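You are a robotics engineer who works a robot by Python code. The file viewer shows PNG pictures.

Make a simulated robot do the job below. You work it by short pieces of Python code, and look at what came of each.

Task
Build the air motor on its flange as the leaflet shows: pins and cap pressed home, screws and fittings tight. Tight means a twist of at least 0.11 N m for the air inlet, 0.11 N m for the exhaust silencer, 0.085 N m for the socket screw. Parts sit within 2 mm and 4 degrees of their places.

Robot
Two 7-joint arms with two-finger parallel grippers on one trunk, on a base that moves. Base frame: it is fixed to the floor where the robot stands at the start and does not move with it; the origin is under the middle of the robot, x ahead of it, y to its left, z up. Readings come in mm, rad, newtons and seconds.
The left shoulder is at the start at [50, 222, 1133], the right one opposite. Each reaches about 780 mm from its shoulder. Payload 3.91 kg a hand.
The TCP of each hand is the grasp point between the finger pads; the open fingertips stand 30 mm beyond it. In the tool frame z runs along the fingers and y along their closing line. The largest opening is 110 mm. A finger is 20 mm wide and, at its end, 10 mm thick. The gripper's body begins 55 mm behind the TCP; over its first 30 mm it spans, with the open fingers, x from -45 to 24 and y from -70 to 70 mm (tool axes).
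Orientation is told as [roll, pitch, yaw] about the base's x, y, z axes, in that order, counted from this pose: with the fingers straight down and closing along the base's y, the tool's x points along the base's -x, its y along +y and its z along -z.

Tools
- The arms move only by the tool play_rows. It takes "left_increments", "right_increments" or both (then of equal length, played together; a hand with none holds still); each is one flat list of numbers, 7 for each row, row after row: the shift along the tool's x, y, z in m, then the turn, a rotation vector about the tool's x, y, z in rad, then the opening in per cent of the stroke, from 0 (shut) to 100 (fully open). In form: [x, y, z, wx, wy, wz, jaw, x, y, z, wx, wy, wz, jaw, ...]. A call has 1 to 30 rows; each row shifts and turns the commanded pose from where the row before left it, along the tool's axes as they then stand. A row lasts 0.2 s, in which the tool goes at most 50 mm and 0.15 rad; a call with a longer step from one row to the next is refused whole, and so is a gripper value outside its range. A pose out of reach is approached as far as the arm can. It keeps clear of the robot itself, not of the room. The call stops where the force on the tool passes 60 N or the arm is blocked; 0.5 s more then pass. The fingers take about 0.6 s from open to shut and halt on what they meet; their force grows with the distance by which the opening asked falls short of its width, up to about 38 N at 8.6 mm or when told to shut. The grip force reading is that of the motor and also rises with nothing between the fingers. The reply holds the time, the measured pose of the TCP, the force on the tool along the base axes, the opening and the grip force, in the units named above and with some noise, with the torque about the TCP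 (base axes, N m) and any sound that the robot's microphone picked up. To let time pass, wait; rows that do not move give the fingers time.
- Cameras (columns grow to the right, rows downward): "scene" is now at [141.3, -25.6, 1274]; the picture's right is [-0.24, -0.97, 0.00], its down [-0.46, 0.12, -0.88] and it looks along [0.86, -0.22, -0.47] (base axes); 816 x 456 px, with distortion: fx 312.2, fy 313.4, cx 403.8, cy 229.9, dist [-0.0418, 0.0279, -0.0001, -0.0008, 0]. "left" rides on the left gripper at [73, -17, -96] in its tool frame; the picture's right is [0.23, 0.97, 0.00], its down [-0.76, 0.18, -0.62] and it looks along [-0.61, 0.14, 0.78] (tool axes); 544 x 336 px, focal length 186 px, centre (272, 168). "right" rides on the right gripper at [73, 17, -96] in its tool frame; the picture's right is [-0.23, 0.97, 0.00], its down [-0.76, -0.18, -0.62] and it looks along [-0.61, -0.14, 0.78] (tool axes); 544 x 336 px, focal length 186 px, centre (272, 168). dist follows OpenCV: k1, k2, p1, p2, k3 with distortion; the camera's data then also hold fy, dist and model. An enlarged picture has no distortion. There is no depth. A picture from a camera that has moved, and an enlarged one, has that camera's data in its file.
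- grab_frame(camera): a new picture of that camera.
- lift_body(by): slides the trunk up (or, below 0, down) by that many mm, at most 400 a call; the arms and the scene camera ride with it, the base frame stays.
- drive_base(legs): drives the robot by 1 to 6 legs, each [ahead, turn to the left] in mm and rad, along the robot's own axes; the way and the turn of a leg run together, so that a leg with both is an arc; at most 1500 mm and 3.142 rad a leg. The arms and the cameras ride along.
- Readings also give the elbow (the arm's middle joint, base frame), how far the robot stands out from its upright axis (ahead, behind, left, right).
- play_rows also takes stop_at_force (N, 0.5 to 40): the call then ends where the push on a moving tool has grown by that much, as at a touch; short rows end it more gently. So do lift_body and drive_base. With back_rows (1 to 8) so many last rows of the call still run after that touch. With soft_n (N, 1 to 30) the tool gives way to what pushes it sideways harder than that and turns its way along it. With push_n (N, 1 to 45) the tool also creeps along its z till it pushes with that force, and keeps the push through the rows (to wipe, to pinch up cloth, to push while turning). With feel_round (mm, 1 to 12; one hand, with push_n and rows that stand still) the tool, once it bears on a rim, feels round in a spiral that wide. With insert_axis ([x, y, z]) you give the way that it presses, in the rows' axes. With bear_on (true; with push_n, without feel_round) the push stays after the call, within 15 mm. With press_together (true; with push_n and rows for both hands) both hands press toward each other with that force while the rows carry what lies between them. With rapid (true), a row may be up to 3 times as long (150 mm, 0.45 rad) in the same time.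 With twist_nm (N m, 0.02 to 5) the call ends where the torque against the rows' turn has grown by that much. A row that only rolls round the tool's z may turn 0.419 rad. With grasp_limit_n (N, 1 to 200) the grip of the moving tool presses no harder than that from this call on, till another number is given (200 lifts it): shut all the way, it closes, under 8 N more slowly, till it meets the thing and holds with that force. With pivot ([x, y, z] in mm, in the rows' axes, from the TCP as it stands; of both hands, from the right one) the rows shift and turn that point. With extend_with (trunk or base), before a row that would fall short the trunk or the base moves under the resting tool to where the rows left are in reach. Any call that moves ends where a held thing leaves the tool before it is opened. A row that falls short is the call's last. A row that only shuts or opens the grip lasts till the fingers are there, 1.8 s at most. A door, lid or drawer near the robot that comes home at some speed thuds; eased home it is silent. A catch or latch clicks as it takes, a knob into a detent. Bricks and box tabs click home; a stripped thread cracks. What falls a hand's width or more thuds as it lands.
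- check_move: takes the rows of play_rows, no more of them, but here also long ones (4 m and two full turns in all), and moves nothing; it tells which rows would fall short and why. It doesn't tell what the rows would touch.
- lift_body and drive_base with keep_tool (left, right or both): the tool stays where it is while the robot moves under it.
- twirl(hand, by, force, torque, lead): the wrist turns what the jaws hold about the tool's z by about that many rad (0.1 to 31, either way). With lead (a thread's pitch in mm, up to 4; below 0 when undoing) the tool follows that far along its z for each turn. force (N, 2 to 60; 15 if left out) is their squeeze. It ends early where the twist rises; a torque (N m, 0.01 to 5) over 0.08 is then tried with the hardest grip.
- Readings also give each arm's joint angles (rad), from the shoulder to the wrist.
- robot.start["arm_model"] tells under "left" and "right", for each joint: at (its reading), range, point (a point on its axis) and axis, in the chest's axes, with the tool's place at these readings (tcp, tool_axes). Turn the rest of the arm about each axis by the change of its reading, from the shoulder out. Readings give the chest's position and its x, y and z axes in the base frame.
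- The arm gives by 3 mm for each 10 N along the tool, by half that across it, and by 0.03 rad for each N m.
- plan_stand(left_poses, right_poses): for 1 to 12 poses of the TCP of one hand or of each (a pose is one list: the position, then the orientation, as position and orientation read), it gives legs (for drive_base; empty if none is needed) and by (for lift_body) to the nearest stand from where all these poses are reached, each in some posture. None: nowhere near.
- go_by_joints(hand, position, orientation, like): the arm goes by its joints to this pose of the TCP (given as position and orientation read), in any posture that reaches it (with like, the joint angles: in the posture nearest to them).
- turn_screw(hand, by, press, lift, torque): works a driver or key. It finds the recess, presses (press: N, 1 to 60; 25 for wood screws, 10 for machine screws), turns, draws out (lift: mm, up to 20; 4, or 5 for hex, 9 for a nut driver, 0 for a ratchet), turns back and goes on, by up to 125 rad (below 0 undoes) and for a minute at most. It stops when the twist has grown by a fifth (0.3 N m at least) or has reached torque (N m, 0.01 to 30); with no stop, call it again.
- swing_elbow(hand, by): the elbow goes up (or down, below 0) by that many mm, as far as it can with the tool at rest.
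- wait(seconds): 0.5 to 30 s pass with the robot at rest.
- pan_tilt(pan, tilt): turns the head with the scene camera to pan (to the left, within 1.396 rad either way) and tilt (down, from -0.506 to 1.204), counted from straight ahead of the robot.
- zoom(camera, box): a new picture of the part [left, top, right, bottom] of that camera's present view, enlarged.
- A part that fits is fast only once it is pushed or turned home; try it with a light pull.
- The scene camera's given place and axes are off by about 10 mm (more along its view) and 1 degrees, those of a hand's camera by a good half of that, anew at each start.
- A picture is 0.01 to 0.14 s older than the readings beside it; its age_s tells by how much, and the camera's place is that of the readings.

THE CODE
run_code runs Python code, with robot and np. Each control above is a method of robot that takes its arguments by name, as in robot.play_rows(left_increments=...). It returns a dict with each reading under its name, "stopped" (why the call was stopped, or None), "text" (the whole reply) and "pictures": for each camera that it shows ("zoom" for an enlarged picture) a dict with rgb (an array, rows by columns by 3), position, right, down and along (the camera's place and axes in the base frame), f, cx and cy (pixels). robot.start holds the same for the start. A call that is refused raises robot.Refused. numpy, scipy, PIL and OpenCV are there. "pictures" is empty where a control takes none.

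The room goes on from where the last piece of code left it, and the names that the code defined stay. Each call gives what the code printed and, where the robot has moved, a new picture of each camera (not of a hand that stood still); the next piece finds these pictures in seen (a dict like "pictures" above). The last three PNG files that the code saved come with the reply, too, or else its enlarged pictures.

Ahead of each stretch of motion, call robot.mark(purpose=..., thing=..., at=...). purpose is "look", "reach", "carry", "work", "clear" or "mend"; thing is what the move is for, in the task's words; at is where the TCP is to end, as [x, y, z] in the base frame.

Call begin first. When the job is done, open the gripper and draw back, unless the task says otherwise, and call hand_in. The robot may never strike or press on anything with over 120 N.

Request:
begin()

```text
The code runs in /workdir/runs/start0.
t: 0.0
left_position: [337.8, 38.3, 1141.6]
left_orientation: [0.001, -0.002, 0.003]
left_contact_force: [0.3, -1.5, 0.0]
left_ft_torque: [0.0, 0.02, -0.03]
left_width: 109.8
left_finger_force: 0.0
left_joint angles: [2.0, 0.382, -1.374, 1.798, -1.089, 1.808, -1.627]
left_elbow: [305.5, 316.2, 1255.8]
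right_position: [315.6, -342.4, 1093.2]
right_orientation: [0.0, -0.001, -0.003]
right_contact_force: [0.3, 0.4, -0.9]
right_ft_torque: [-0.01, -0.02, 0.0]
right_width: 110.2
right_finger_force: 0.0
right_joint angles: [-0.115, 1.895, 0.496, 2.091, -1.103, 1.716, -2.485]
right_elbow: [79.6, -501.6, 1233.8]
trunk travel left (down, up): [-375.0, 107.0]
robot x, y, heading: [-1.3, -0.7, 0.002]
stands out: [386.0, 293.0, 373.0, 573.0]
chest position: [-0.5, -0.5, 1134.0]
chest axes: [[1.0, 0.0, 0.0], [0.0, 1.0, 0.0], [0.0, 0.0, 1.0]]
head pan, tilt: [-0.246, 0.49]
at 0 s; pictures: scene, right, left
```

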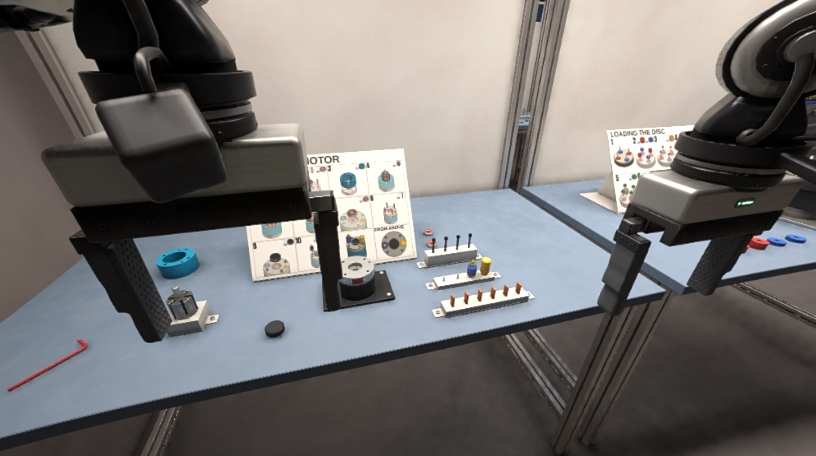

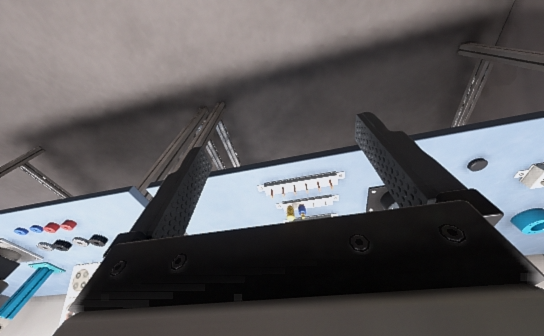

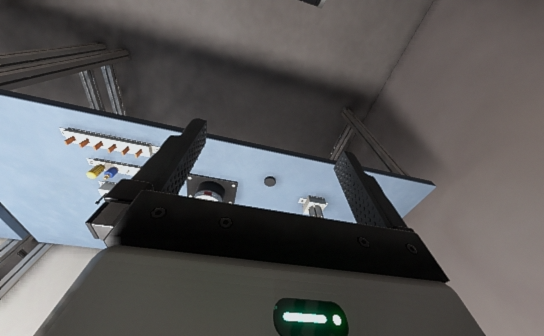

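```python
import numpy as np, cv2, json
from PIL import Image
print(robot.start.keys())
for k,v in robot.start['pictures'].items():
    print(k,{a:(b if a!='rgb' else b.shape) for a,b in v.items()})
print(json.dumps(robot.start['arm_model'],default=str))
r=robot.zoom(camera='scene',box=[240,140,430,290])
print(r['text']);print({a:(b if a!='rgb' else b.shape) for a,b in r['pictures']['zoom'].items()})
r=robot.zoom(camera='scene',box=[400,215,550,325])
r=robot.zoom(camera='scene',box=[0,230,300,400])
```

```text
dict_keys(['stopped', 'text', 't', 'left_position', 'left_orientation', 'left_contact_force', 'left_ft_torque', 'left_width', 'left_finger_force', 'left_joint angles', 'left_elbow', 'right_position', 'right_orientation', 'right_contact_force', 'right_ft_torque', 'right_width', 'right_finger_force', 'right_joint angles', 'right_elbow', 'trunk travel left (down, up)', 'robot x, y, heading', 'stands out', 'chest position', 'chest axes', 'head pan, tilt', 'pictures', 'arm_model'])
scene {'position': array([ 141.3,  -25.6, 1274. ]), 'right': array([-0.2445, -0.9697,  0.    ]), 'down': array([-0.457 ,  0.1152, -0.882 ]), 'along': array([ 0.8552, -0.2156, -0.4713]), 'f': 312.2, 'cx': 403.8, 'cy': 229.9, 'fy': 313.4, 'dist': array([-0.0418,  0.0279, -0.0001, -0.0008,  0.    ]), 'model': 'radial', 'age_s': 0.074, 'rgb': (456, 816, 3)}
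right {'position': array([ 243. , -326.1, 1189.7]), 'right': array([ 0.2292,  0.9734, -0.001 ]), 'down': array([ 0.7614, -0.1786,  0.6232]), 'along': array([ 0.6064, -0.1436, -0.7821]), 'f': 185.6, 'cx': 272.0, 'cy': 168.0, 'age_s': 0.093, 'rgb': (336, 544, 3)}
left {'position': array([ 267.7,   19.8, 1235.5]), 'right': array([-2.287e-01,  9.735e-01, -1.000e-04]), 'down': array([0.7616, 0.1789, 0.623 ]), 'along': array([ 0.6064,  0.1423, -0.7823]), 'f': 185.6, 'cx': 272.0, 'cy': 168.0, 'age_s': 0.064, 'rgb': (336, 544, 3)}
{"left": {"at": [2.00067, 0.38258, -1.37392, 1.79751, -1.08839, 1.80746, -1.62612], "range": [[-1.15192, 2.96706], [-0.40143, 2.56563], [-2.56563, 2.56563], [0.03491, 2.51327], [-2.86234, 2.86234], [-2.00713, 2.00713], [-3.00197, 3.00197]], "point": [[50.0, 157.8, 0.0], [50.0, 222.2, 0.0], [125.3, 255.6, 34.5], [306.0, 315.2, 121.7], [328.6, 228.9, 152.4], [339.5, 38.9, 198.4], [339.5, 38.8, 143.4]], "axis": [[0.0, -1.0, 0.0], [-0.4168, 0.0, 0.909], [-0.8433, -0.3733, -0.3867], [0.4752, -0.1815, -0.861], [-0.0553, 0.9704, -0.2351], [0.9984, 0.0569, 0.0002], [-0.0002, 0.0006, 1.0]], "slides": [false, false, false, false, false, false, false], "tcp": [339.5, 38.8, 8.4], "tool_axes": [[-1.0, -0.0016, -0.0002], [-0.0016, 1.0, -0.0006], [0.0002, -0.0006, -1.0]]}, "right": {"at": [-0.11554, 1.89455, 0.4962, 2.09108, -1.1027, 1.71496, -2.48517], "range": [[-1.15192, 2.96706], [-0.40143, 2.56563], [-2.56563, 2.56563], [0.03491, 2.51327], [-2.86234, 2.86234], [-2.00713, 2.00713], [-3.00197, 3.00197]], "point": [[50.0, -157.8, 0.0], [50.0, -222.2, 0.0], [53.3, -306.9, 28.2], [79.4, -501.3, 101.0], [161.6, -460.7, 123.2], [315.3, -342.7, 151.4], [315.3, -342.7, 96.4]], "axis": [[0.0, -1.0, 0.0], [-0.9933, 0.0, 0.1153], [0.0367, -0.948, 0.316], [-0.3768, 0.2798, 0.883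], [0.7849, 0.6027, 0.1439], [-0.609, 0.7932, -0.0003], [0.0004, -0.0001, -1.0]], "slides": [false, false, false, false, false, false, false], "tcp": [315.4, -342.7, -38.6], "tool_axes": [[-1.0, 0.0016, -0.0004], [0.0016, 1.0, -0.0001], [0.0004, -0.0001, -1.0]]}}
3.00 times; it has an f, cx and cy of its own
{'position': array([ 141.3,  -25.6, 1274. ]), 'right': array([-0.2445, -0.9697,  0.    ]), 'down': array([-0.457 ,  0.1152, -0.882 ]), 'along': array([ 0.8552, -0.2156, -0.4713]), 'f': 936.1, 'cx': 616.4, 'cy': 271.3, 'age_s': 0.074, 'rgb': (453, 816, 3)}
at 0 s; pictures: 002_zoom.png, 003_zoom.png, 004_zoom.png
```

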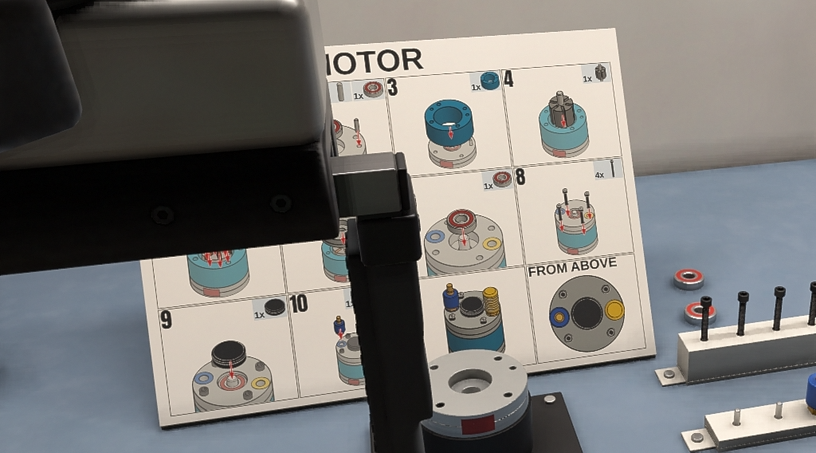

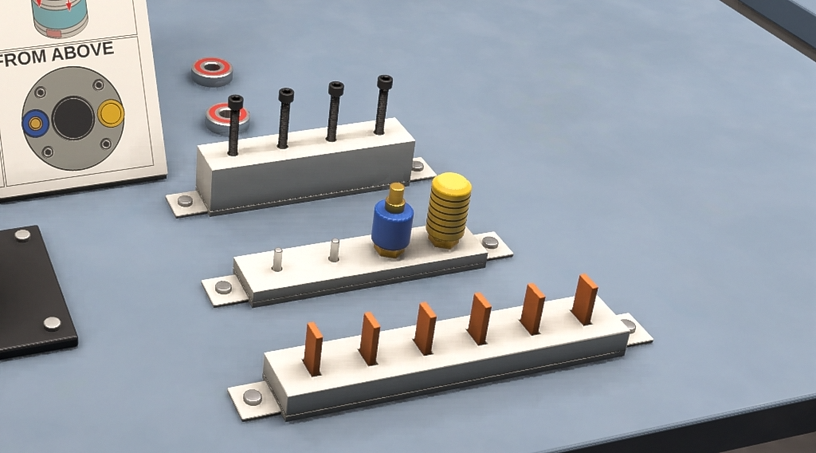

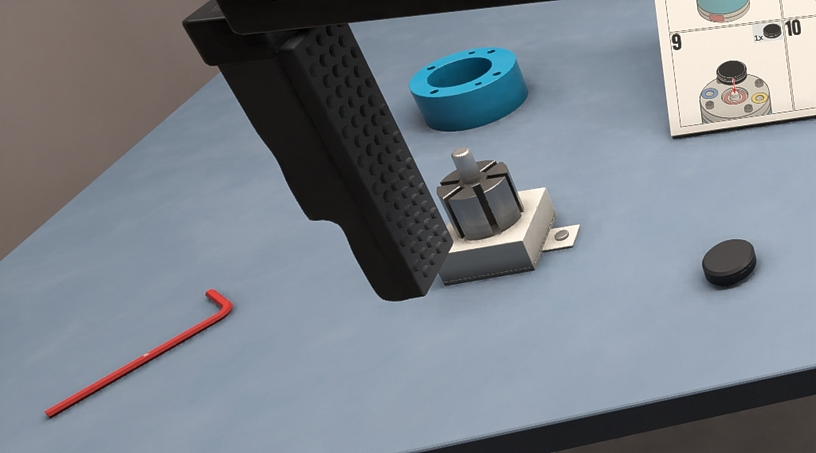

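```python
src = r'''
import numpy as np, cv2, json
from PIL import Image
from scipy.spatial.transform import Rotation as Rot
np.set_printoptions(precision=3, suppress=True, linewidth=160)
def ray(p,u,v):
    fx=p['f']; fy=p.get('fy',fx)
    if 'dist' in p and p['dist'] is not None:
        K=np.array([[fx,0,p['cx']],[0,fy,p['cy']],[0,0,1.]])
        x,y=cv2.undistortPoints(np.array([[[u,v]]],float),K,np.array(p['dist'],float))[0,0]
    else:
        x=(u-p['cx'])/fx; y=(v-p['cy'])/fy
    d=np.array(p['along'])+x*np.array(p['right'])+y*np.array(p['down'])
    return np.array(p['position'],float), d/np.linalg.norm(d)
def onz(p,u,v,z):
    o,d=ray(p,u,v); return o+d*(z-o[2])/d[2]
def tri(*obs):
    A=np.zeros((3,3)); b=np.zeros(3); rs=[]
    for p,u,v in obs:
        o,d=ray(p,u,v); M=np.eye(3)-np.outer(d,d); A+=M; b+=M@o; rs.append((o,d))
    X=np.linalg.solve(A,b)
    return X,[round(float(np.linalg.norm(np.cross(X-o,d))),2) for o,d in rs]
def proj(p,X):
    X=np.atleast_2d(np.array(X,float))-np.array(p['position'])
    x=X@np.array(p['right']); y=X@np.array(p['down']); z=X@np.array(p['along'])
    x=x/z; y=y/z
    if 'dist' in p and p['dist'] is not None:
        k1,k2,p1,p2,k3=p['dist']; r2=x*x+y*y; s=1+k1*r2+k2*r2*r2+k3*r2**3
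        x,y=x*s+2*p1*x*y+p2*(r2+2*x*x), y*s+p1*(r2+2*y*y)+2*p2*x*y
    return np.stack([p['cx']+p['f']*x,p['cy']+p.get('fy',p['f'])*y],-1).squeeze()
R0=np.array([[-1.,0,0],[0,1,0],[0,0,-1]])
def o2R(o): return Rot.from_euler('xyz',o).as_matrix()@R0
def R2o(R): return Rot.from_matrix(R@R0.T).as_euler('xyz')
'''
open('h.py','w').write(src); exec(src)
P=robot.start['pictures']
print(tri((P['scene'],274.5,327),(P['left'],270,181),(P['right'],477.5,164)))
print(tri((P['scene'],274.5,327),(P['left'],270,181)))
z=robot.zoom(camera='right',box=[240,150,400,240])
z=robot.zoom(camera='left',box=[40,110,250,230])
z=robot.zoom(camera='scene',box=[310,235,410,320])
```

```text
(array([631.649, 104.653, 825.361]), [5.22, 5.74, 1.9])
(array([619.491, 101.517, 839.011]), [5.3, 5.3])
at 0 s; pictures: 005_zoom.png, 006_zoom.png, 007_zoom.png
```

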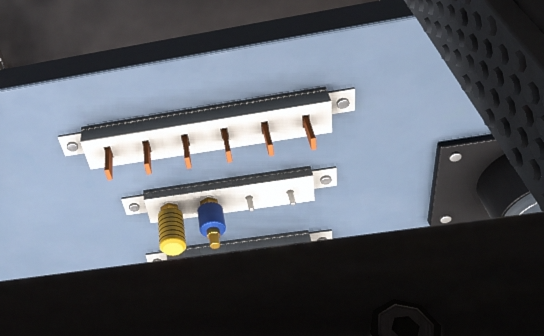

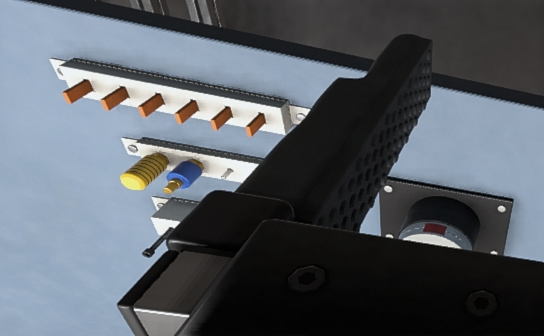

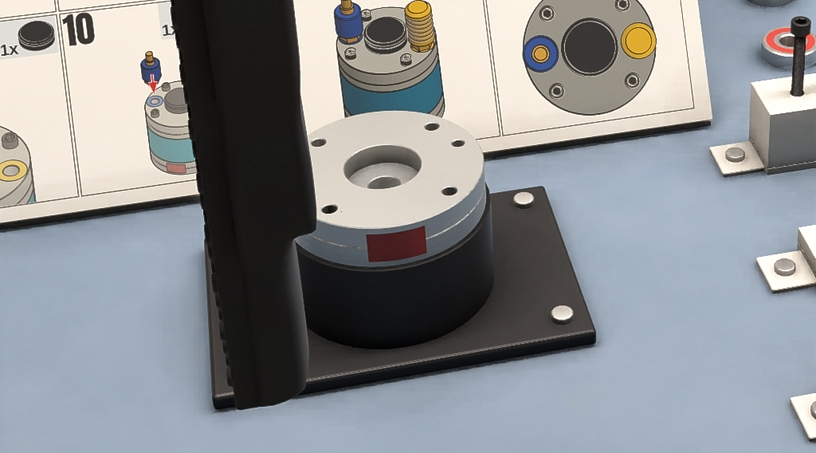

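```python
S=P['scene']
for n,(u,v,z) in dict(cap=(274.5,327,830),ring=(177,256,845),rotor=(181,300,865),keyend=(9,389,822),keybend=(86,346,822),flange=(357,265,870),plateFL=(325,310,825),plateFR=(395,298,825),plateBR=(386,270,825),
  bear1=(428,232,828),bear2=(432,244,828),screw1=(433,240,870),screw4=(470,235,870),pin1=(444,279,840),pin2=(458,276,840),inlet=(472,262,860),sil=(486,260,860),vane1=(453,297,850),vane6=(519,285,850),
  edge1=(0,440,820),edge2=(400,343,820),edge3=(660,294,820),leafL=(252,281,820),leafR=(416,258,820),back=(500,189,820),left=(0,322,820)).items():
    print(n,onz(S,u,v,z).round(0))
```

```text
cap [625. 108. 830.]
ring [925. 373. 845.]
rotor [707. 286. 865.]
keyend [603. 493. 822.]
keybend [669. 438. 822.]
flange [737. -66. 870.]
plateFL [656.  13. 825.]
plateFR [ 657. -136.  825.]
plateBR [ 764. -137.  825.]
bear1 [ 920. -297.  828.]
bear2 [ 850. -286.  828.]
screw1 [ 802. -270.  870.]
screw4 [ 803. -375.  870.]
pin1 [ 676. -255.  840.]
pin2 [ 679. -291.  840.]
inlet [ 697. -332.  860.]
sil [ 697. -369.  860.]
vane1 [ 602. -246.  850.]
vane6 [ 603. -401.  850.]
edge1 [517. 442. 820.]
edge2 [ 539. -119.  820.]
edge3 [ 527. -720.  820.]
leafL [804. 180. 820.]
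leafR [ 805. -226.  820.]
back [1213. -704.  820.]
left [787. 633. 820.]
at 0 s; pictures: none, as the robot has not moved
```

```python
src2 = r'''
LAST={'r':robot.start}
LOG=[]
def upd(r):
    if 'left_position' in r or 'right_position' in r:
        d=dict(LAST['r']); d.update({k:v for k,v in r.items() if k!='pictures'}); LAST['r']=d
    return r
def pose(h):
    r=LAST['r']; return np.array(r[h+'_position'],float), o2R(r[h+'_orientation'])
def show(r,h=None):
    for k in ([h] if h else ['left','right']):
        if k+'_position' in r:
            print(k,'p',r[k+'_position'],'o',r[k+'_orientation'],'F',r[k+'_contact_force'],'T',r[k+'_ft_torque'],'w',r[k+'_width'],'g',r[k+'_finger_force'])
    if r.get('stopped'): print('STOPPED:',r['stopped'])
    t=r['text'].split('\n')
    for l in t:
        if not any(l.startswith(s) for s in ('left_','right_','t:','trunk travel','robot x','stands out','chest','head pan')): print('  >',l)
JAW={'left':100.,'right':100.}
def rows_from(p0,R0_,poses,jaws):
    out=[]; p=np.array(p0,float); R=R0_
    for (q,Q),j in zip(poses,jaws):
        d=R.T@(np.array(q,float)-p)/1000; w=Rot.from_matrix(R.T@Q).as_rotvec()
        out+= [float(x) for x in d]+[float(x) for x in w]+[float(j)]
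        p=np.array(q,float); R=Q
    return out
def Ryaw(yaw,pitch=0,roll=0): return o2R([roll,pitch,yaw])
'''
open('h2.py','w').write(src2); exec(src2)
p,R=pose('left')
tgt=np.array([320,330,1120.])
n=9
s=[(1-np.cos(np.pi*(i+1)/n))/2*0.6+0.4*(i+1)/n for i in range(n)]
poses=[(p+(tgt-p)*a,Ryaw(0)) for a in s]
rows=rows_from(p,R,poses,[100]*n)
print(robot.check_move(left_increments=rows)['text'])
robot.mark(purpose='look',thing='leaflet',at=tgt.tolist())
r=upd(robot.play_rows(left_increments=rows)); show(r); print(r['text'])
z=robot.zoom(camera='scene',box=[240,140,430,290])
```

```text
every row is in reach
left p [323.9, 332.5, 1121.4] o [-0.003, 0.001, 0.001] F [0.0, -0.3, 1.3] T [0.0, 0.02, 0.04] w 109.8 g 0.2
right p [315.6, -342.4, 1093.2] o [0.0, -0.001, -0.003] F [0.8, -0.3, 0.0] T [0.0, -0.01, 0.0] w 110.2 g 0.1
  > left joints allow a turn about the tool's z of: [0.524, -5.411]
t: 2.2
left_position: [323.9, 332.5, 1121.4]
left_orientation: [-0.003, 0.001, 0.001]
left_contact_force: [0.0, -0.3, 1.3]
left_ft_torque: [0.0, 0.02, 0.04]
left_width: 109.8
left_finger_force: 0.2
left_joint angles: [2.028, 1.311, -1.436, 2.023, -1.182, 2.023, -2.33]
left_elbow: [132.0, 502.1, 1175.7]
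right_position: [315.6, -342.4, 1093.2]
right_orientation: [0.0, -0.001, -0.003]
right_contact_force: [0.8, -0.3, 0.0]
right_ft_torque: [0.0, -0.01, 0.0]
right_width: 110.2
right_finger_force: 0.1
right_joint angles: [-0.115, 1.894, 0.496, 2.093, -1.103, 1.714, -2.485]
right_elbow: [79.6, -501.6, 1233.8]
left joints allow a turn about the tool's z of: [0.524, -5.411]
trunk travel left (down, up): [-375.0, 107.0]
robot x, y, heading: [-1.3, -0.7, 0.002]
stands out: [372.0, 293.0, 568.0, 573.0]
chest position: [-0.5, -0.5, 1134.5]
chest axes: [[1.0, 0.0, 0.0], [0.0, 1.0, 0.0], [0.0, 0.0, 1.0]]
head pan, tilt: [-0.246, 0.49]
at 2 s; pictures: scene, left, 010_zoom.png
```

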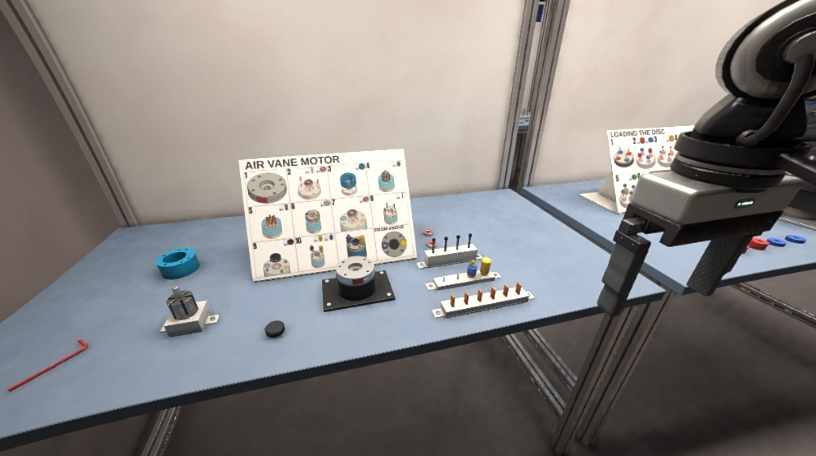

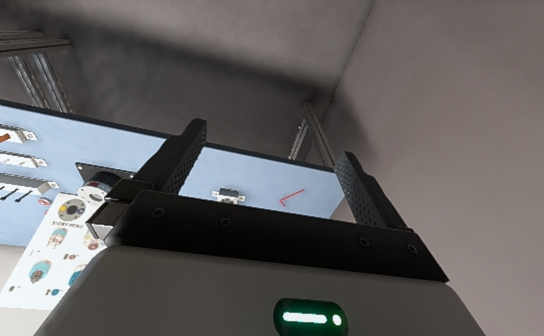

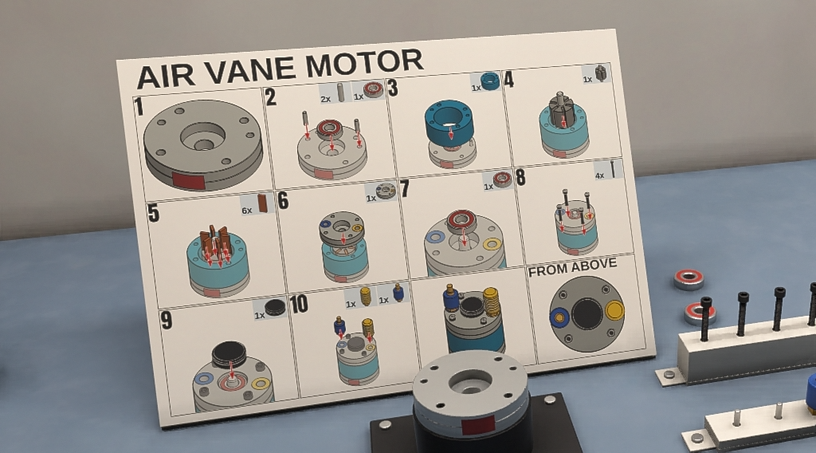

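```python
def zs(cam,box,name=None,scale=1):
    z=robot.zoom(camera=cam,box=[float(b) for b in box])['pictures']['zoom']
    if name:
        im=Image.fromarray(z['rgb'])
        if scale!=1: im=im.resize((int(im.width*scale),int(im.height*scale)),Image.LANCZOS)
        im.save(name)
    return z
a=zs('scene',[240,160,335,210],'a.png',1.6)
b=zs('scene',[325,155,420,205],'b.png',1.6)
c=zs('scene',[245,200,340,280],'c.png',1.6)
```

```text
at 2 s; pictures: a.png, b.png, c.png
```

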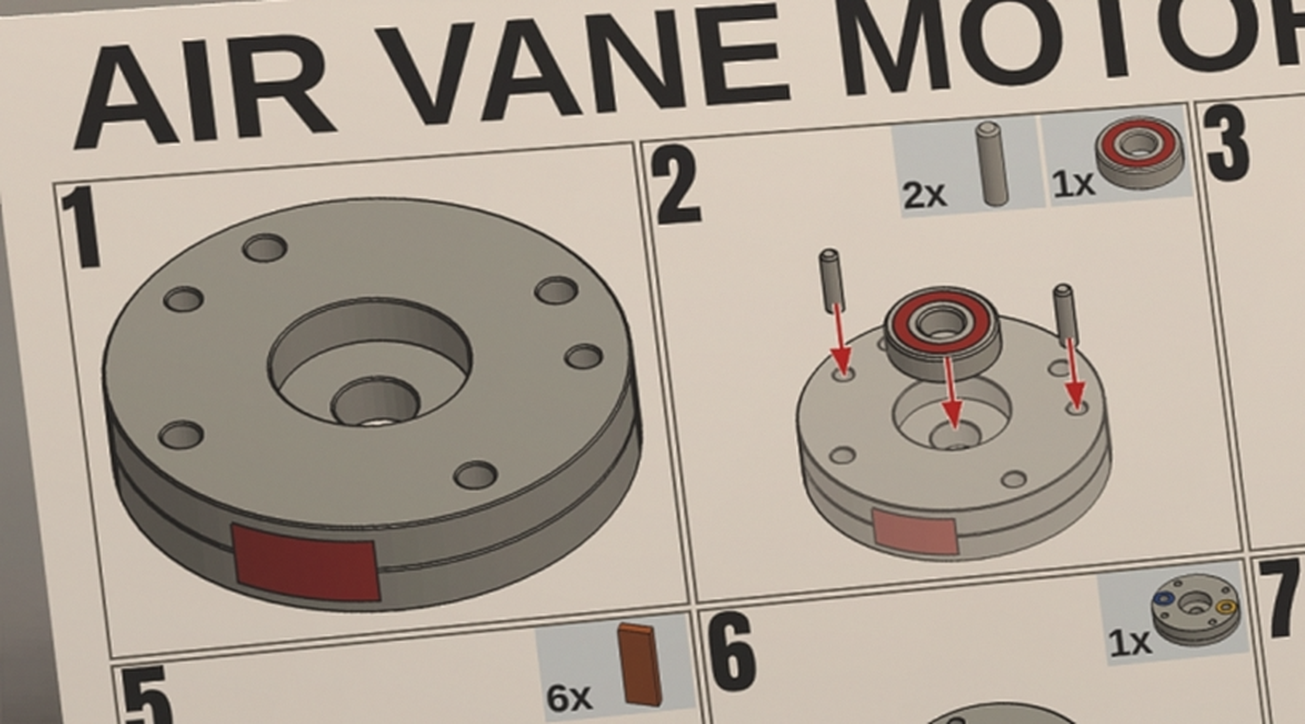

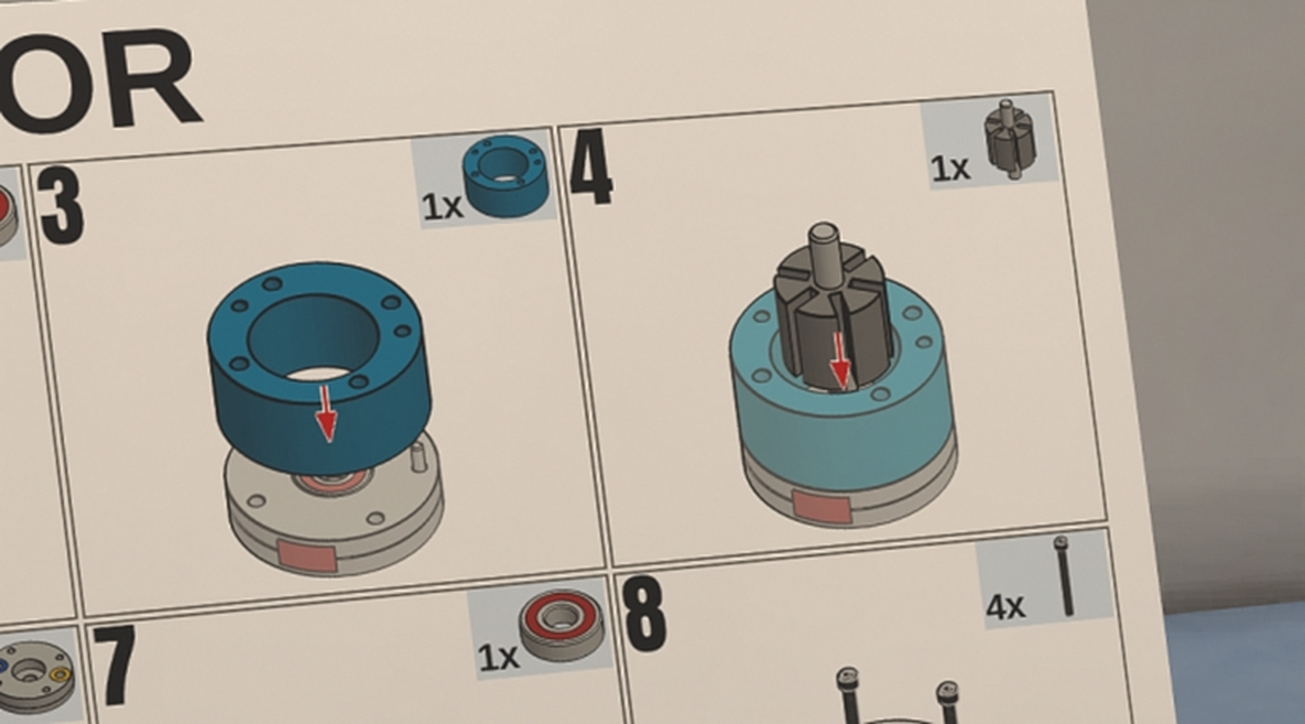

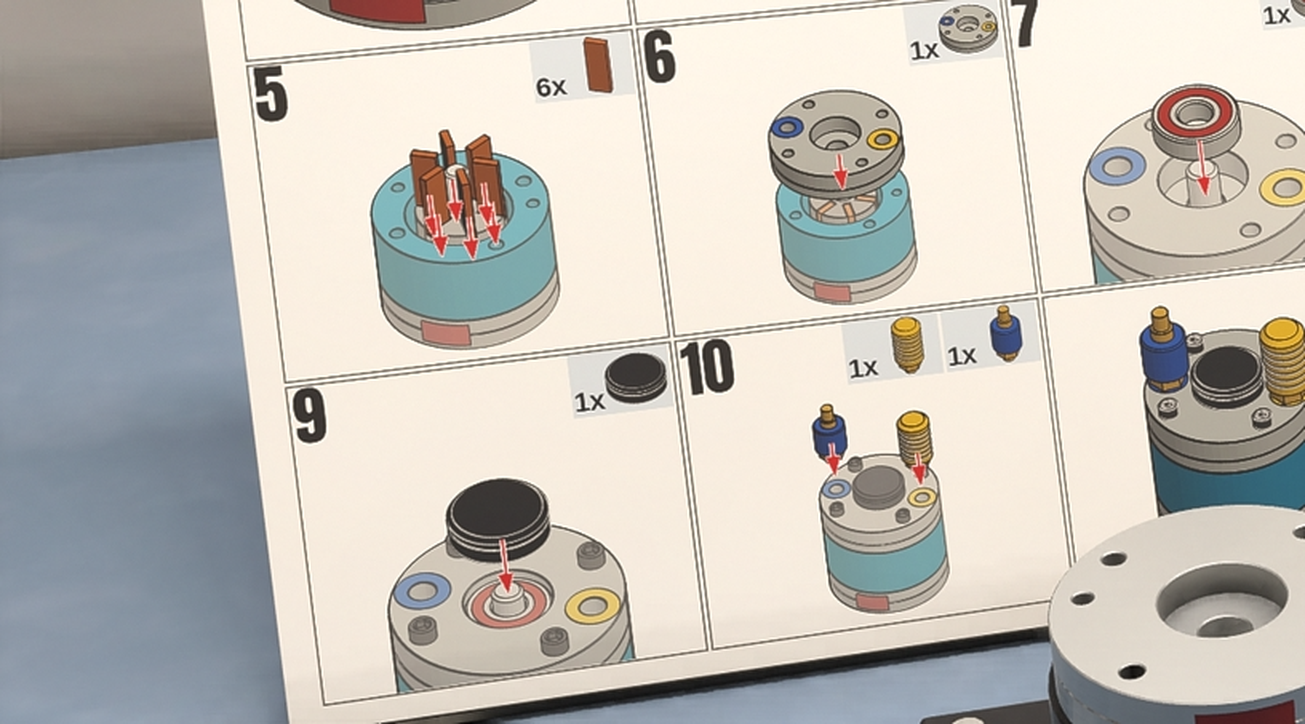

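```python
a=zs('scene',[325,192,420,262],'a.png',1.6)
b=zs('scene',[90,190,330,340],'b.png',1.4)
c=zs('left',[0,120,200,336],'c.png',1.6)
```

```text
at 2 s; pictures: a.png, b.png, c.png
```

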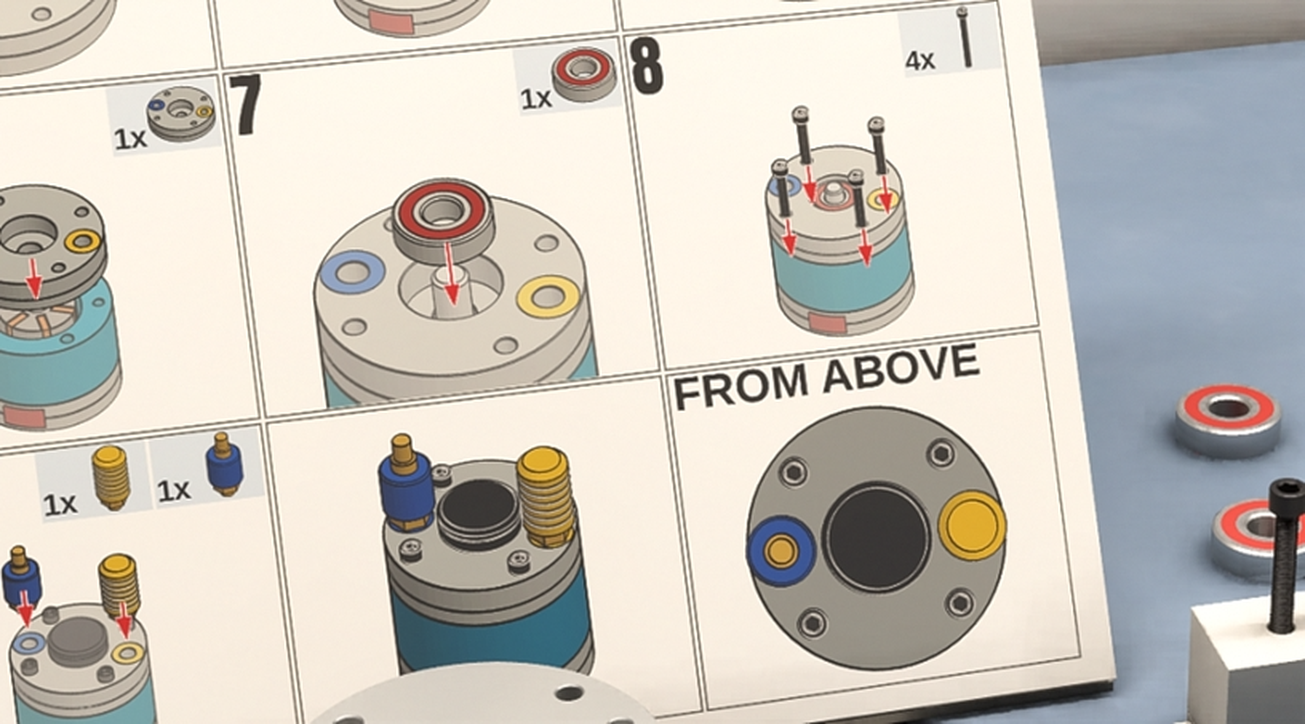

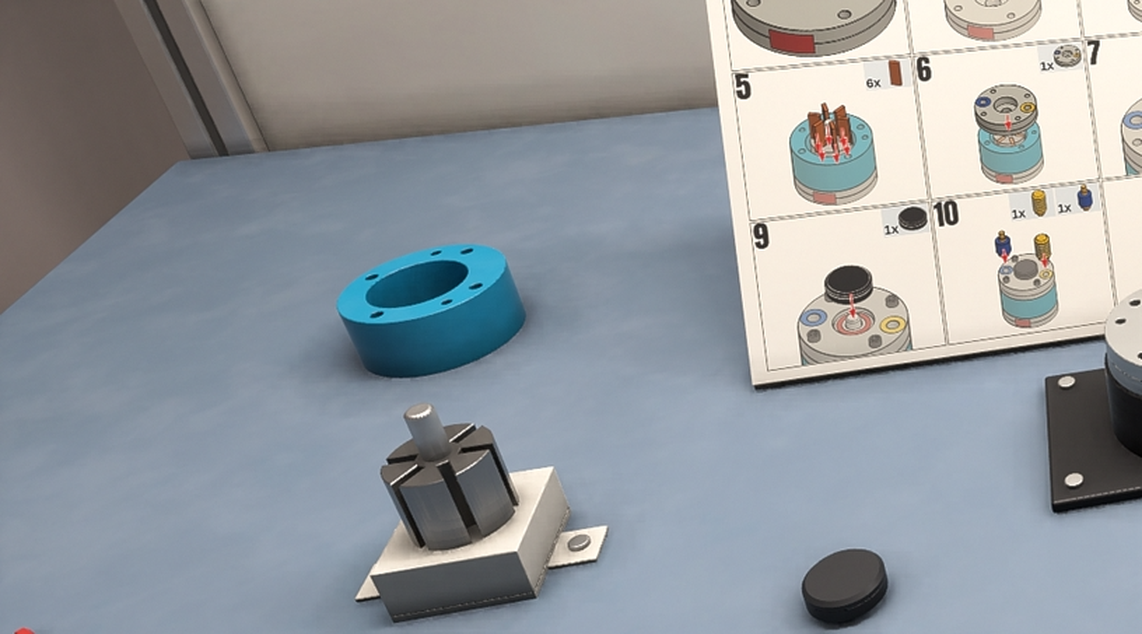

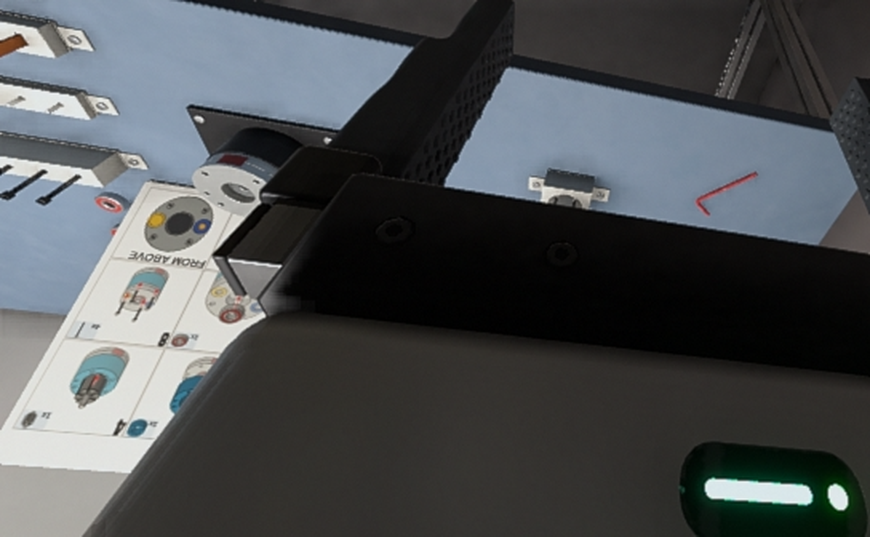

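```python
S=robot.grab_frame(camera='scene')['pictures']['scene']
L=robot.grab_frame(camera='left')['pictures']['left']
a=zs('scene',[400,170,700,340],'a.png',1.5)
b=zs('right',[100,140,340,290],'b.png',2)
c=zs('left',[250,140,400,230],'c.png',1.6)
print(tri((S,252,281),(P['scene'],252,281)) if 0 else '')
print('leaf bottom right',tri((S,416,259),(L,34,161)))
for zz in (1000,1030,1060,1090): print(zz,onz(S,240,159,zz),onz(S,404,149,zz))
```

```text
leaf bottom right (array([ 645.877, -176.927,  891.393]), [29.9, 29.9])
1000 [1249.399  250.825 1000.   ] [1240.637 -303.555 1000.   ]
1030 [1128.295  220.614 1030.   ] [1120.491 -273.178 1030.   ]
1060 [1007.191  190.404 1060.   ] [1000.345 -242.8   1060.   ]
1090 [ 886.088  160.194 1090.   ] [ 880.199 -212.422 1090.   ]
at 2 s; pictures: a.png, b.png, c.png
```

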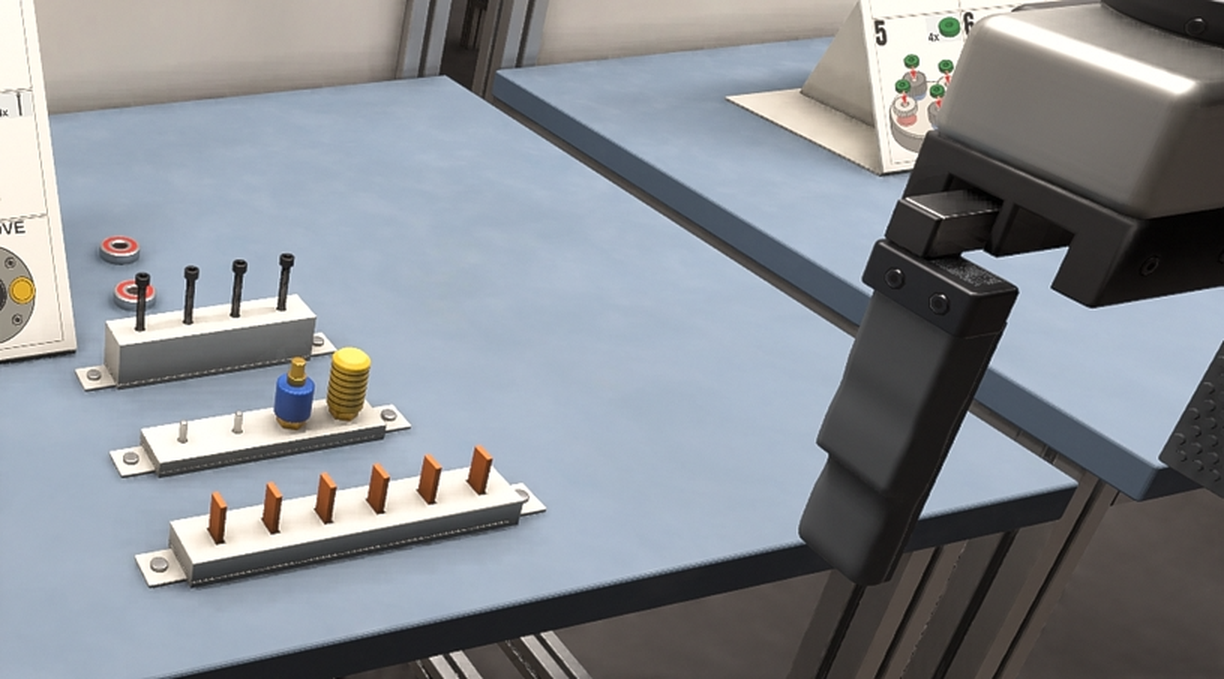

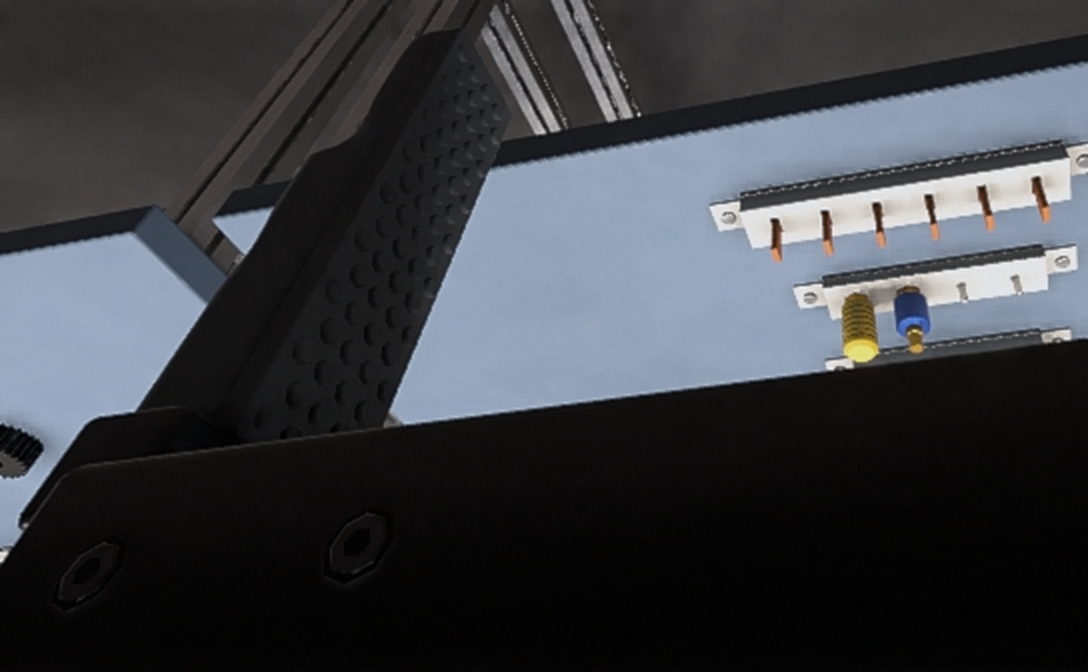

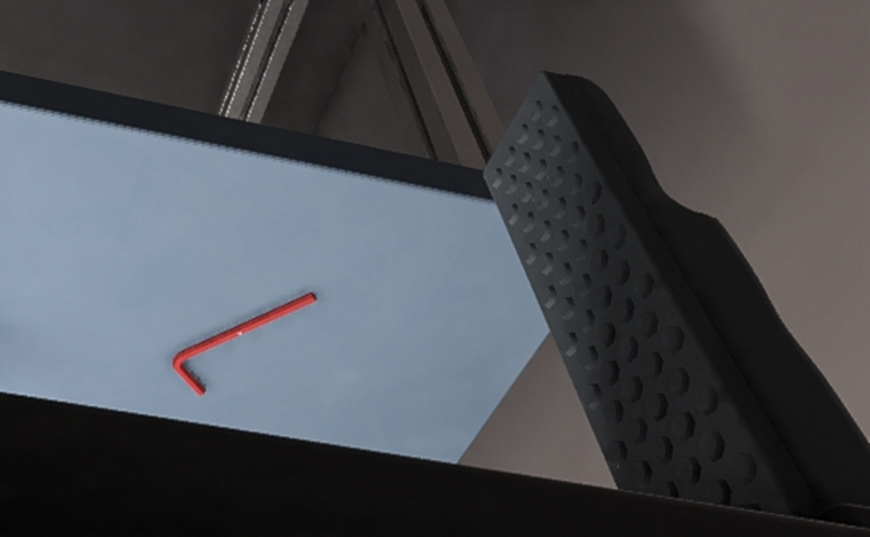

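```python
X=onz(b,197,210,825); print(X, proj(S,X))
a=zs('right',[160,205,220,245],'a.png',1.5)
def O(yaw): return [0,0,yaw]
lp=[[925,373,850,0,0,0],[707,286,870,0,0,0],[625,108,850,0,0,0],[640,460,850,0,0,0],[737,-66,900,0,0,0],[737,-66,1050,0,0,0]]
rp=[[920,-297,850,0,0,0],[803,-375,880,0,0,0],[602,-246,870,0,0,0],[602,-400,870,0,0,0],[737,-66,900,0,0,0],[737,-66,1050,0,0,0],[720,-600,850,0,0,0]]
print(robot.plan_stand(left_poses=lp,right_poses=rp))
```

```text
[ 743.68 -751.86  825.  ] [597.888 243.014]
{'stopped': None, 'text': 'legs: [[375.0, 0.0]]\nby: -200.0', 'legs': [[375.0, 0.0]], 'by': -200.0, 'pictures': {}}
at 2 s; pictures: scene, a.png
```

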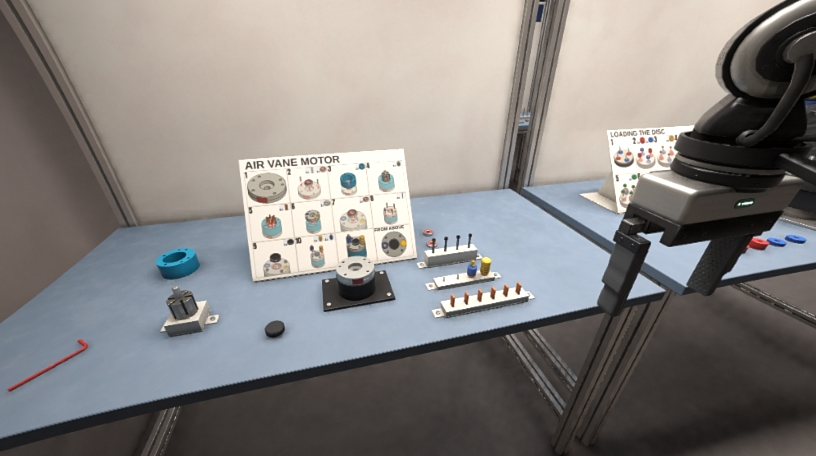

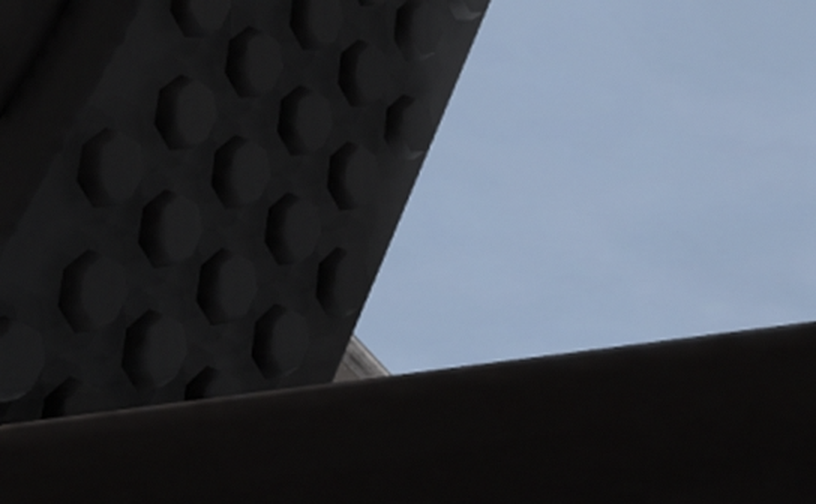

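```python
S0=S; L0=L
ZS0={}
for n,box in dict(fl=[290,230,426,306],right=[410,215,546,291],vanes=[410,260,546,336],ring=[110,225,246,301],rotor=[120,270,256,346],key=[0,325,136,401],cap=[206,290,342,366]).items():
    ZS0[n]=zs('scene',box)
robot.mark(purpose='look',thing='bench and parts',at=LAST['r']['left_position'])
r=upd(robot.pan_tilt(pan=0.0,tilt=1.0)); show(r)
S1=robot.grab_frame(camera='scene')['pictures']['scene']
print({a:b for a,b in S1.items() if a!='rgb'})
Image.fromarray(S1['rgb']).resize((1632,912),Image.LANCZOS).save('a.png')
```

```text
left p [324.5, 331.6, 1121.2] o [0.001, 0.0, 0.003] F [0.1, -0.2, -0.8] T [0.02, -0.01, 0.01] w 109.8 g 0.2
right p [315.6, -342.4, 1093.2] o [0.0, -0.001, -0.003] F [0.2, -0.9, 0.0] T [-0.03, -0.01, 0.04] w 110.2 g 0.1
{'position': array([ 117.9,    0. , 1227.1]), 'right': array([ 0., -1.,  0.]), 'down': array([-0.841, -0.   , -0.541]), 'along': array([ 0.541,  0.   , -0.841]), 'f': 312.2, 'cx': 403.8, 'cy': 229.9, 'fy': 313.4, 'dist': array([-0.042,  0.028, -0.   , -0.001,  0.   ]), 'model': 'radial', 'age_s': 0.083}
at 4 s; pictures: scene, a.png
```

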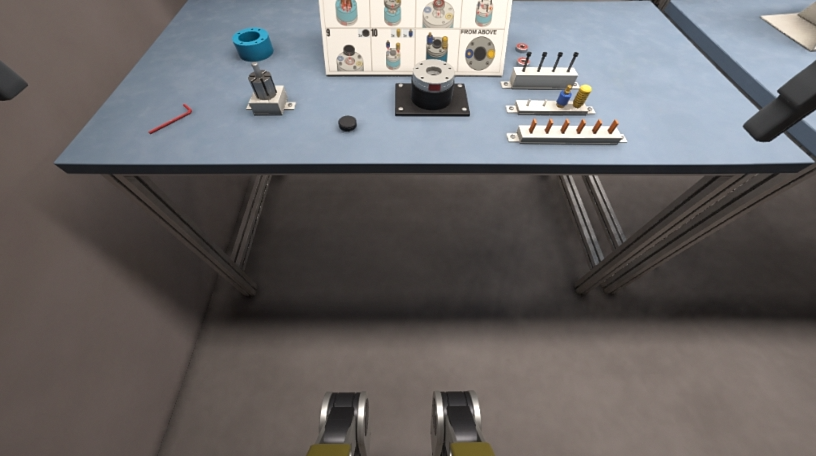

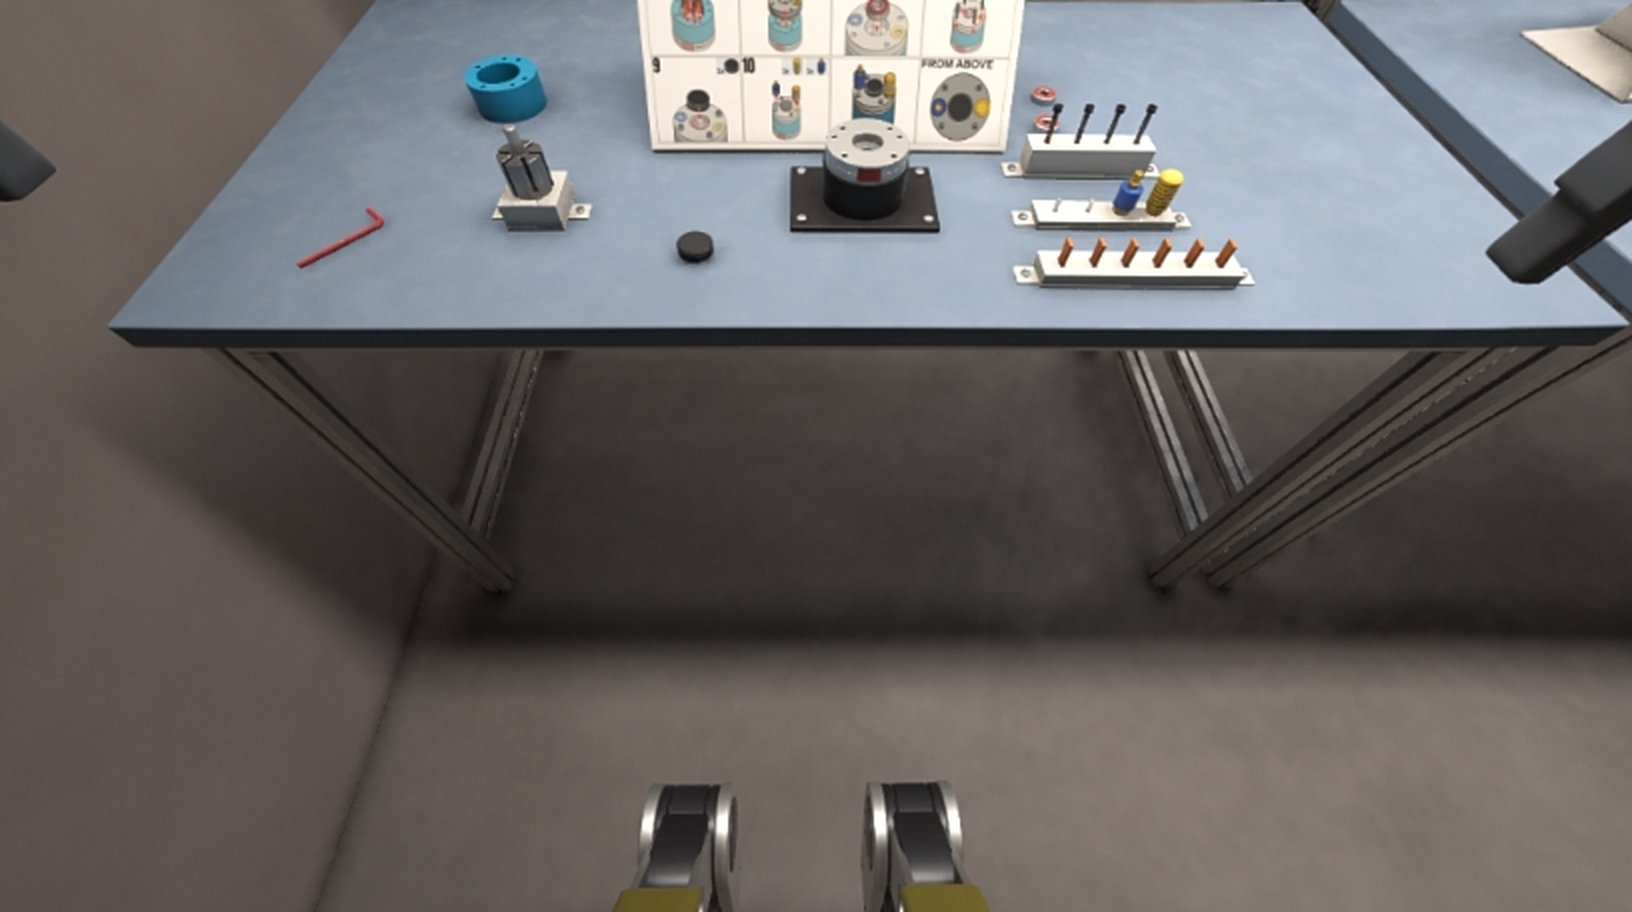

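```python
robot.mark(purpose='reach',thing='bench with the air motor parts',at=[676,-342,1093])
r=upd(robot.drive_base(legs=[[360,0]])); print(r['text'])
```

```text
t: 5.9
left_position: [660.9, 332.4, 1122.5]
left_orientation: [0.001, 0.0, 0.005]
left_contact_force: [-0.2, 0.1, 0.2]
left_ft_torque: [0.01, -0.01, 0.0]
left_width: 109.8
left_finger_force: 0.0
left_joint angles: [2.028, 1.309, -1.438, 2.025, -1.182, 2.023, -2.327]
left_elbow: [475.9, 502.8, 1178.6]
right_position: [653.4, -342.7, 1094.7]
right_orientation: [0.0, -0.001, -0.001]
right_contact_force: [-0.1, -0.4, 0.4]
right_ft_torque: [0.01, 0.01, 0.01]
right_width: 110.2
right_finger_force: 0.0
right_joint angles: [-0.117, 1.894, 0.496, 2.091, -1.103, 1.714, -2.485]
right_elbow: [419.3, -500.6, 1235.3]
trunk travel left (down, up): [-375.0, 107.0]
robot x, y, heading: [337.5, 2.1, -0.0]
stands out: [372.0, 293.0, 568.0, 573.0]
chest position: [339.0, 0.6, 1132.7]
chest axes: [[1.0, 0.0016, 0.0005], [-0.0016, 1.0, 0.0], [-0.0005, 0.0, 1.0]]
head pan, tilt: [0.0, 1.0]
at 6 s; pictures: scene, right, left
```

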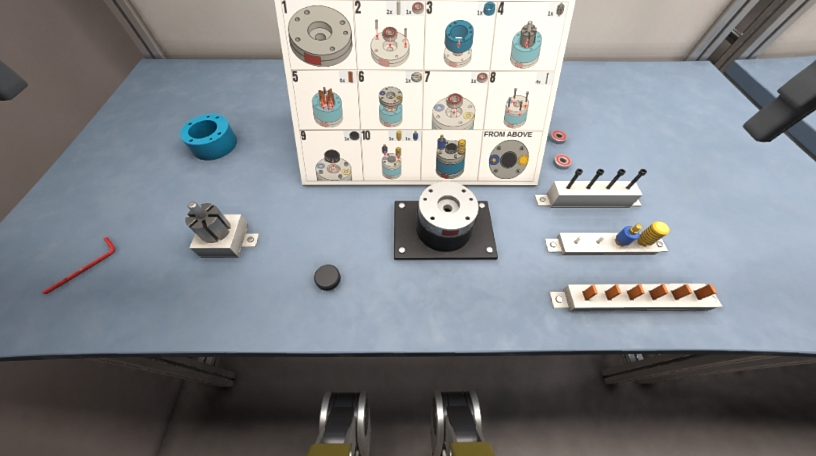

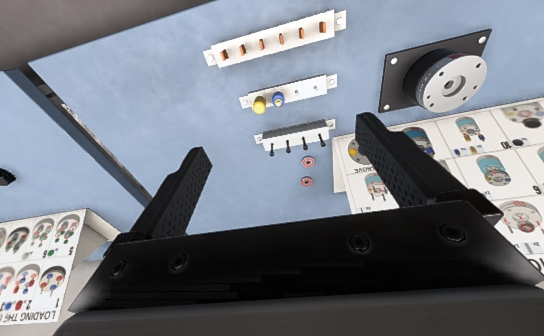

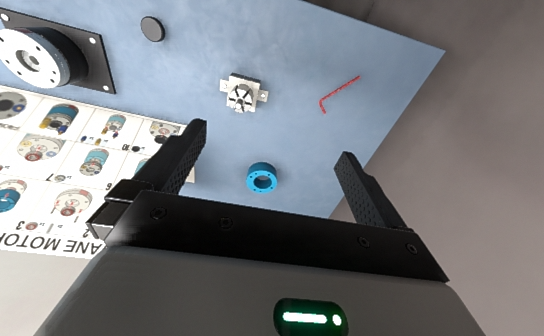

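```python
S2=seen['scene']; L2=seen['left']; R2=seen['right']
a=zs('left',[130,110,330,230],'a.png',2)
b=zs('right',[240,110,440,230],'b.png',2)
c=zs('scene',[380,165,516,270],'c.png',1.6)
```

```text
at 6 s; pictures: a.png, b.png, c.png
```

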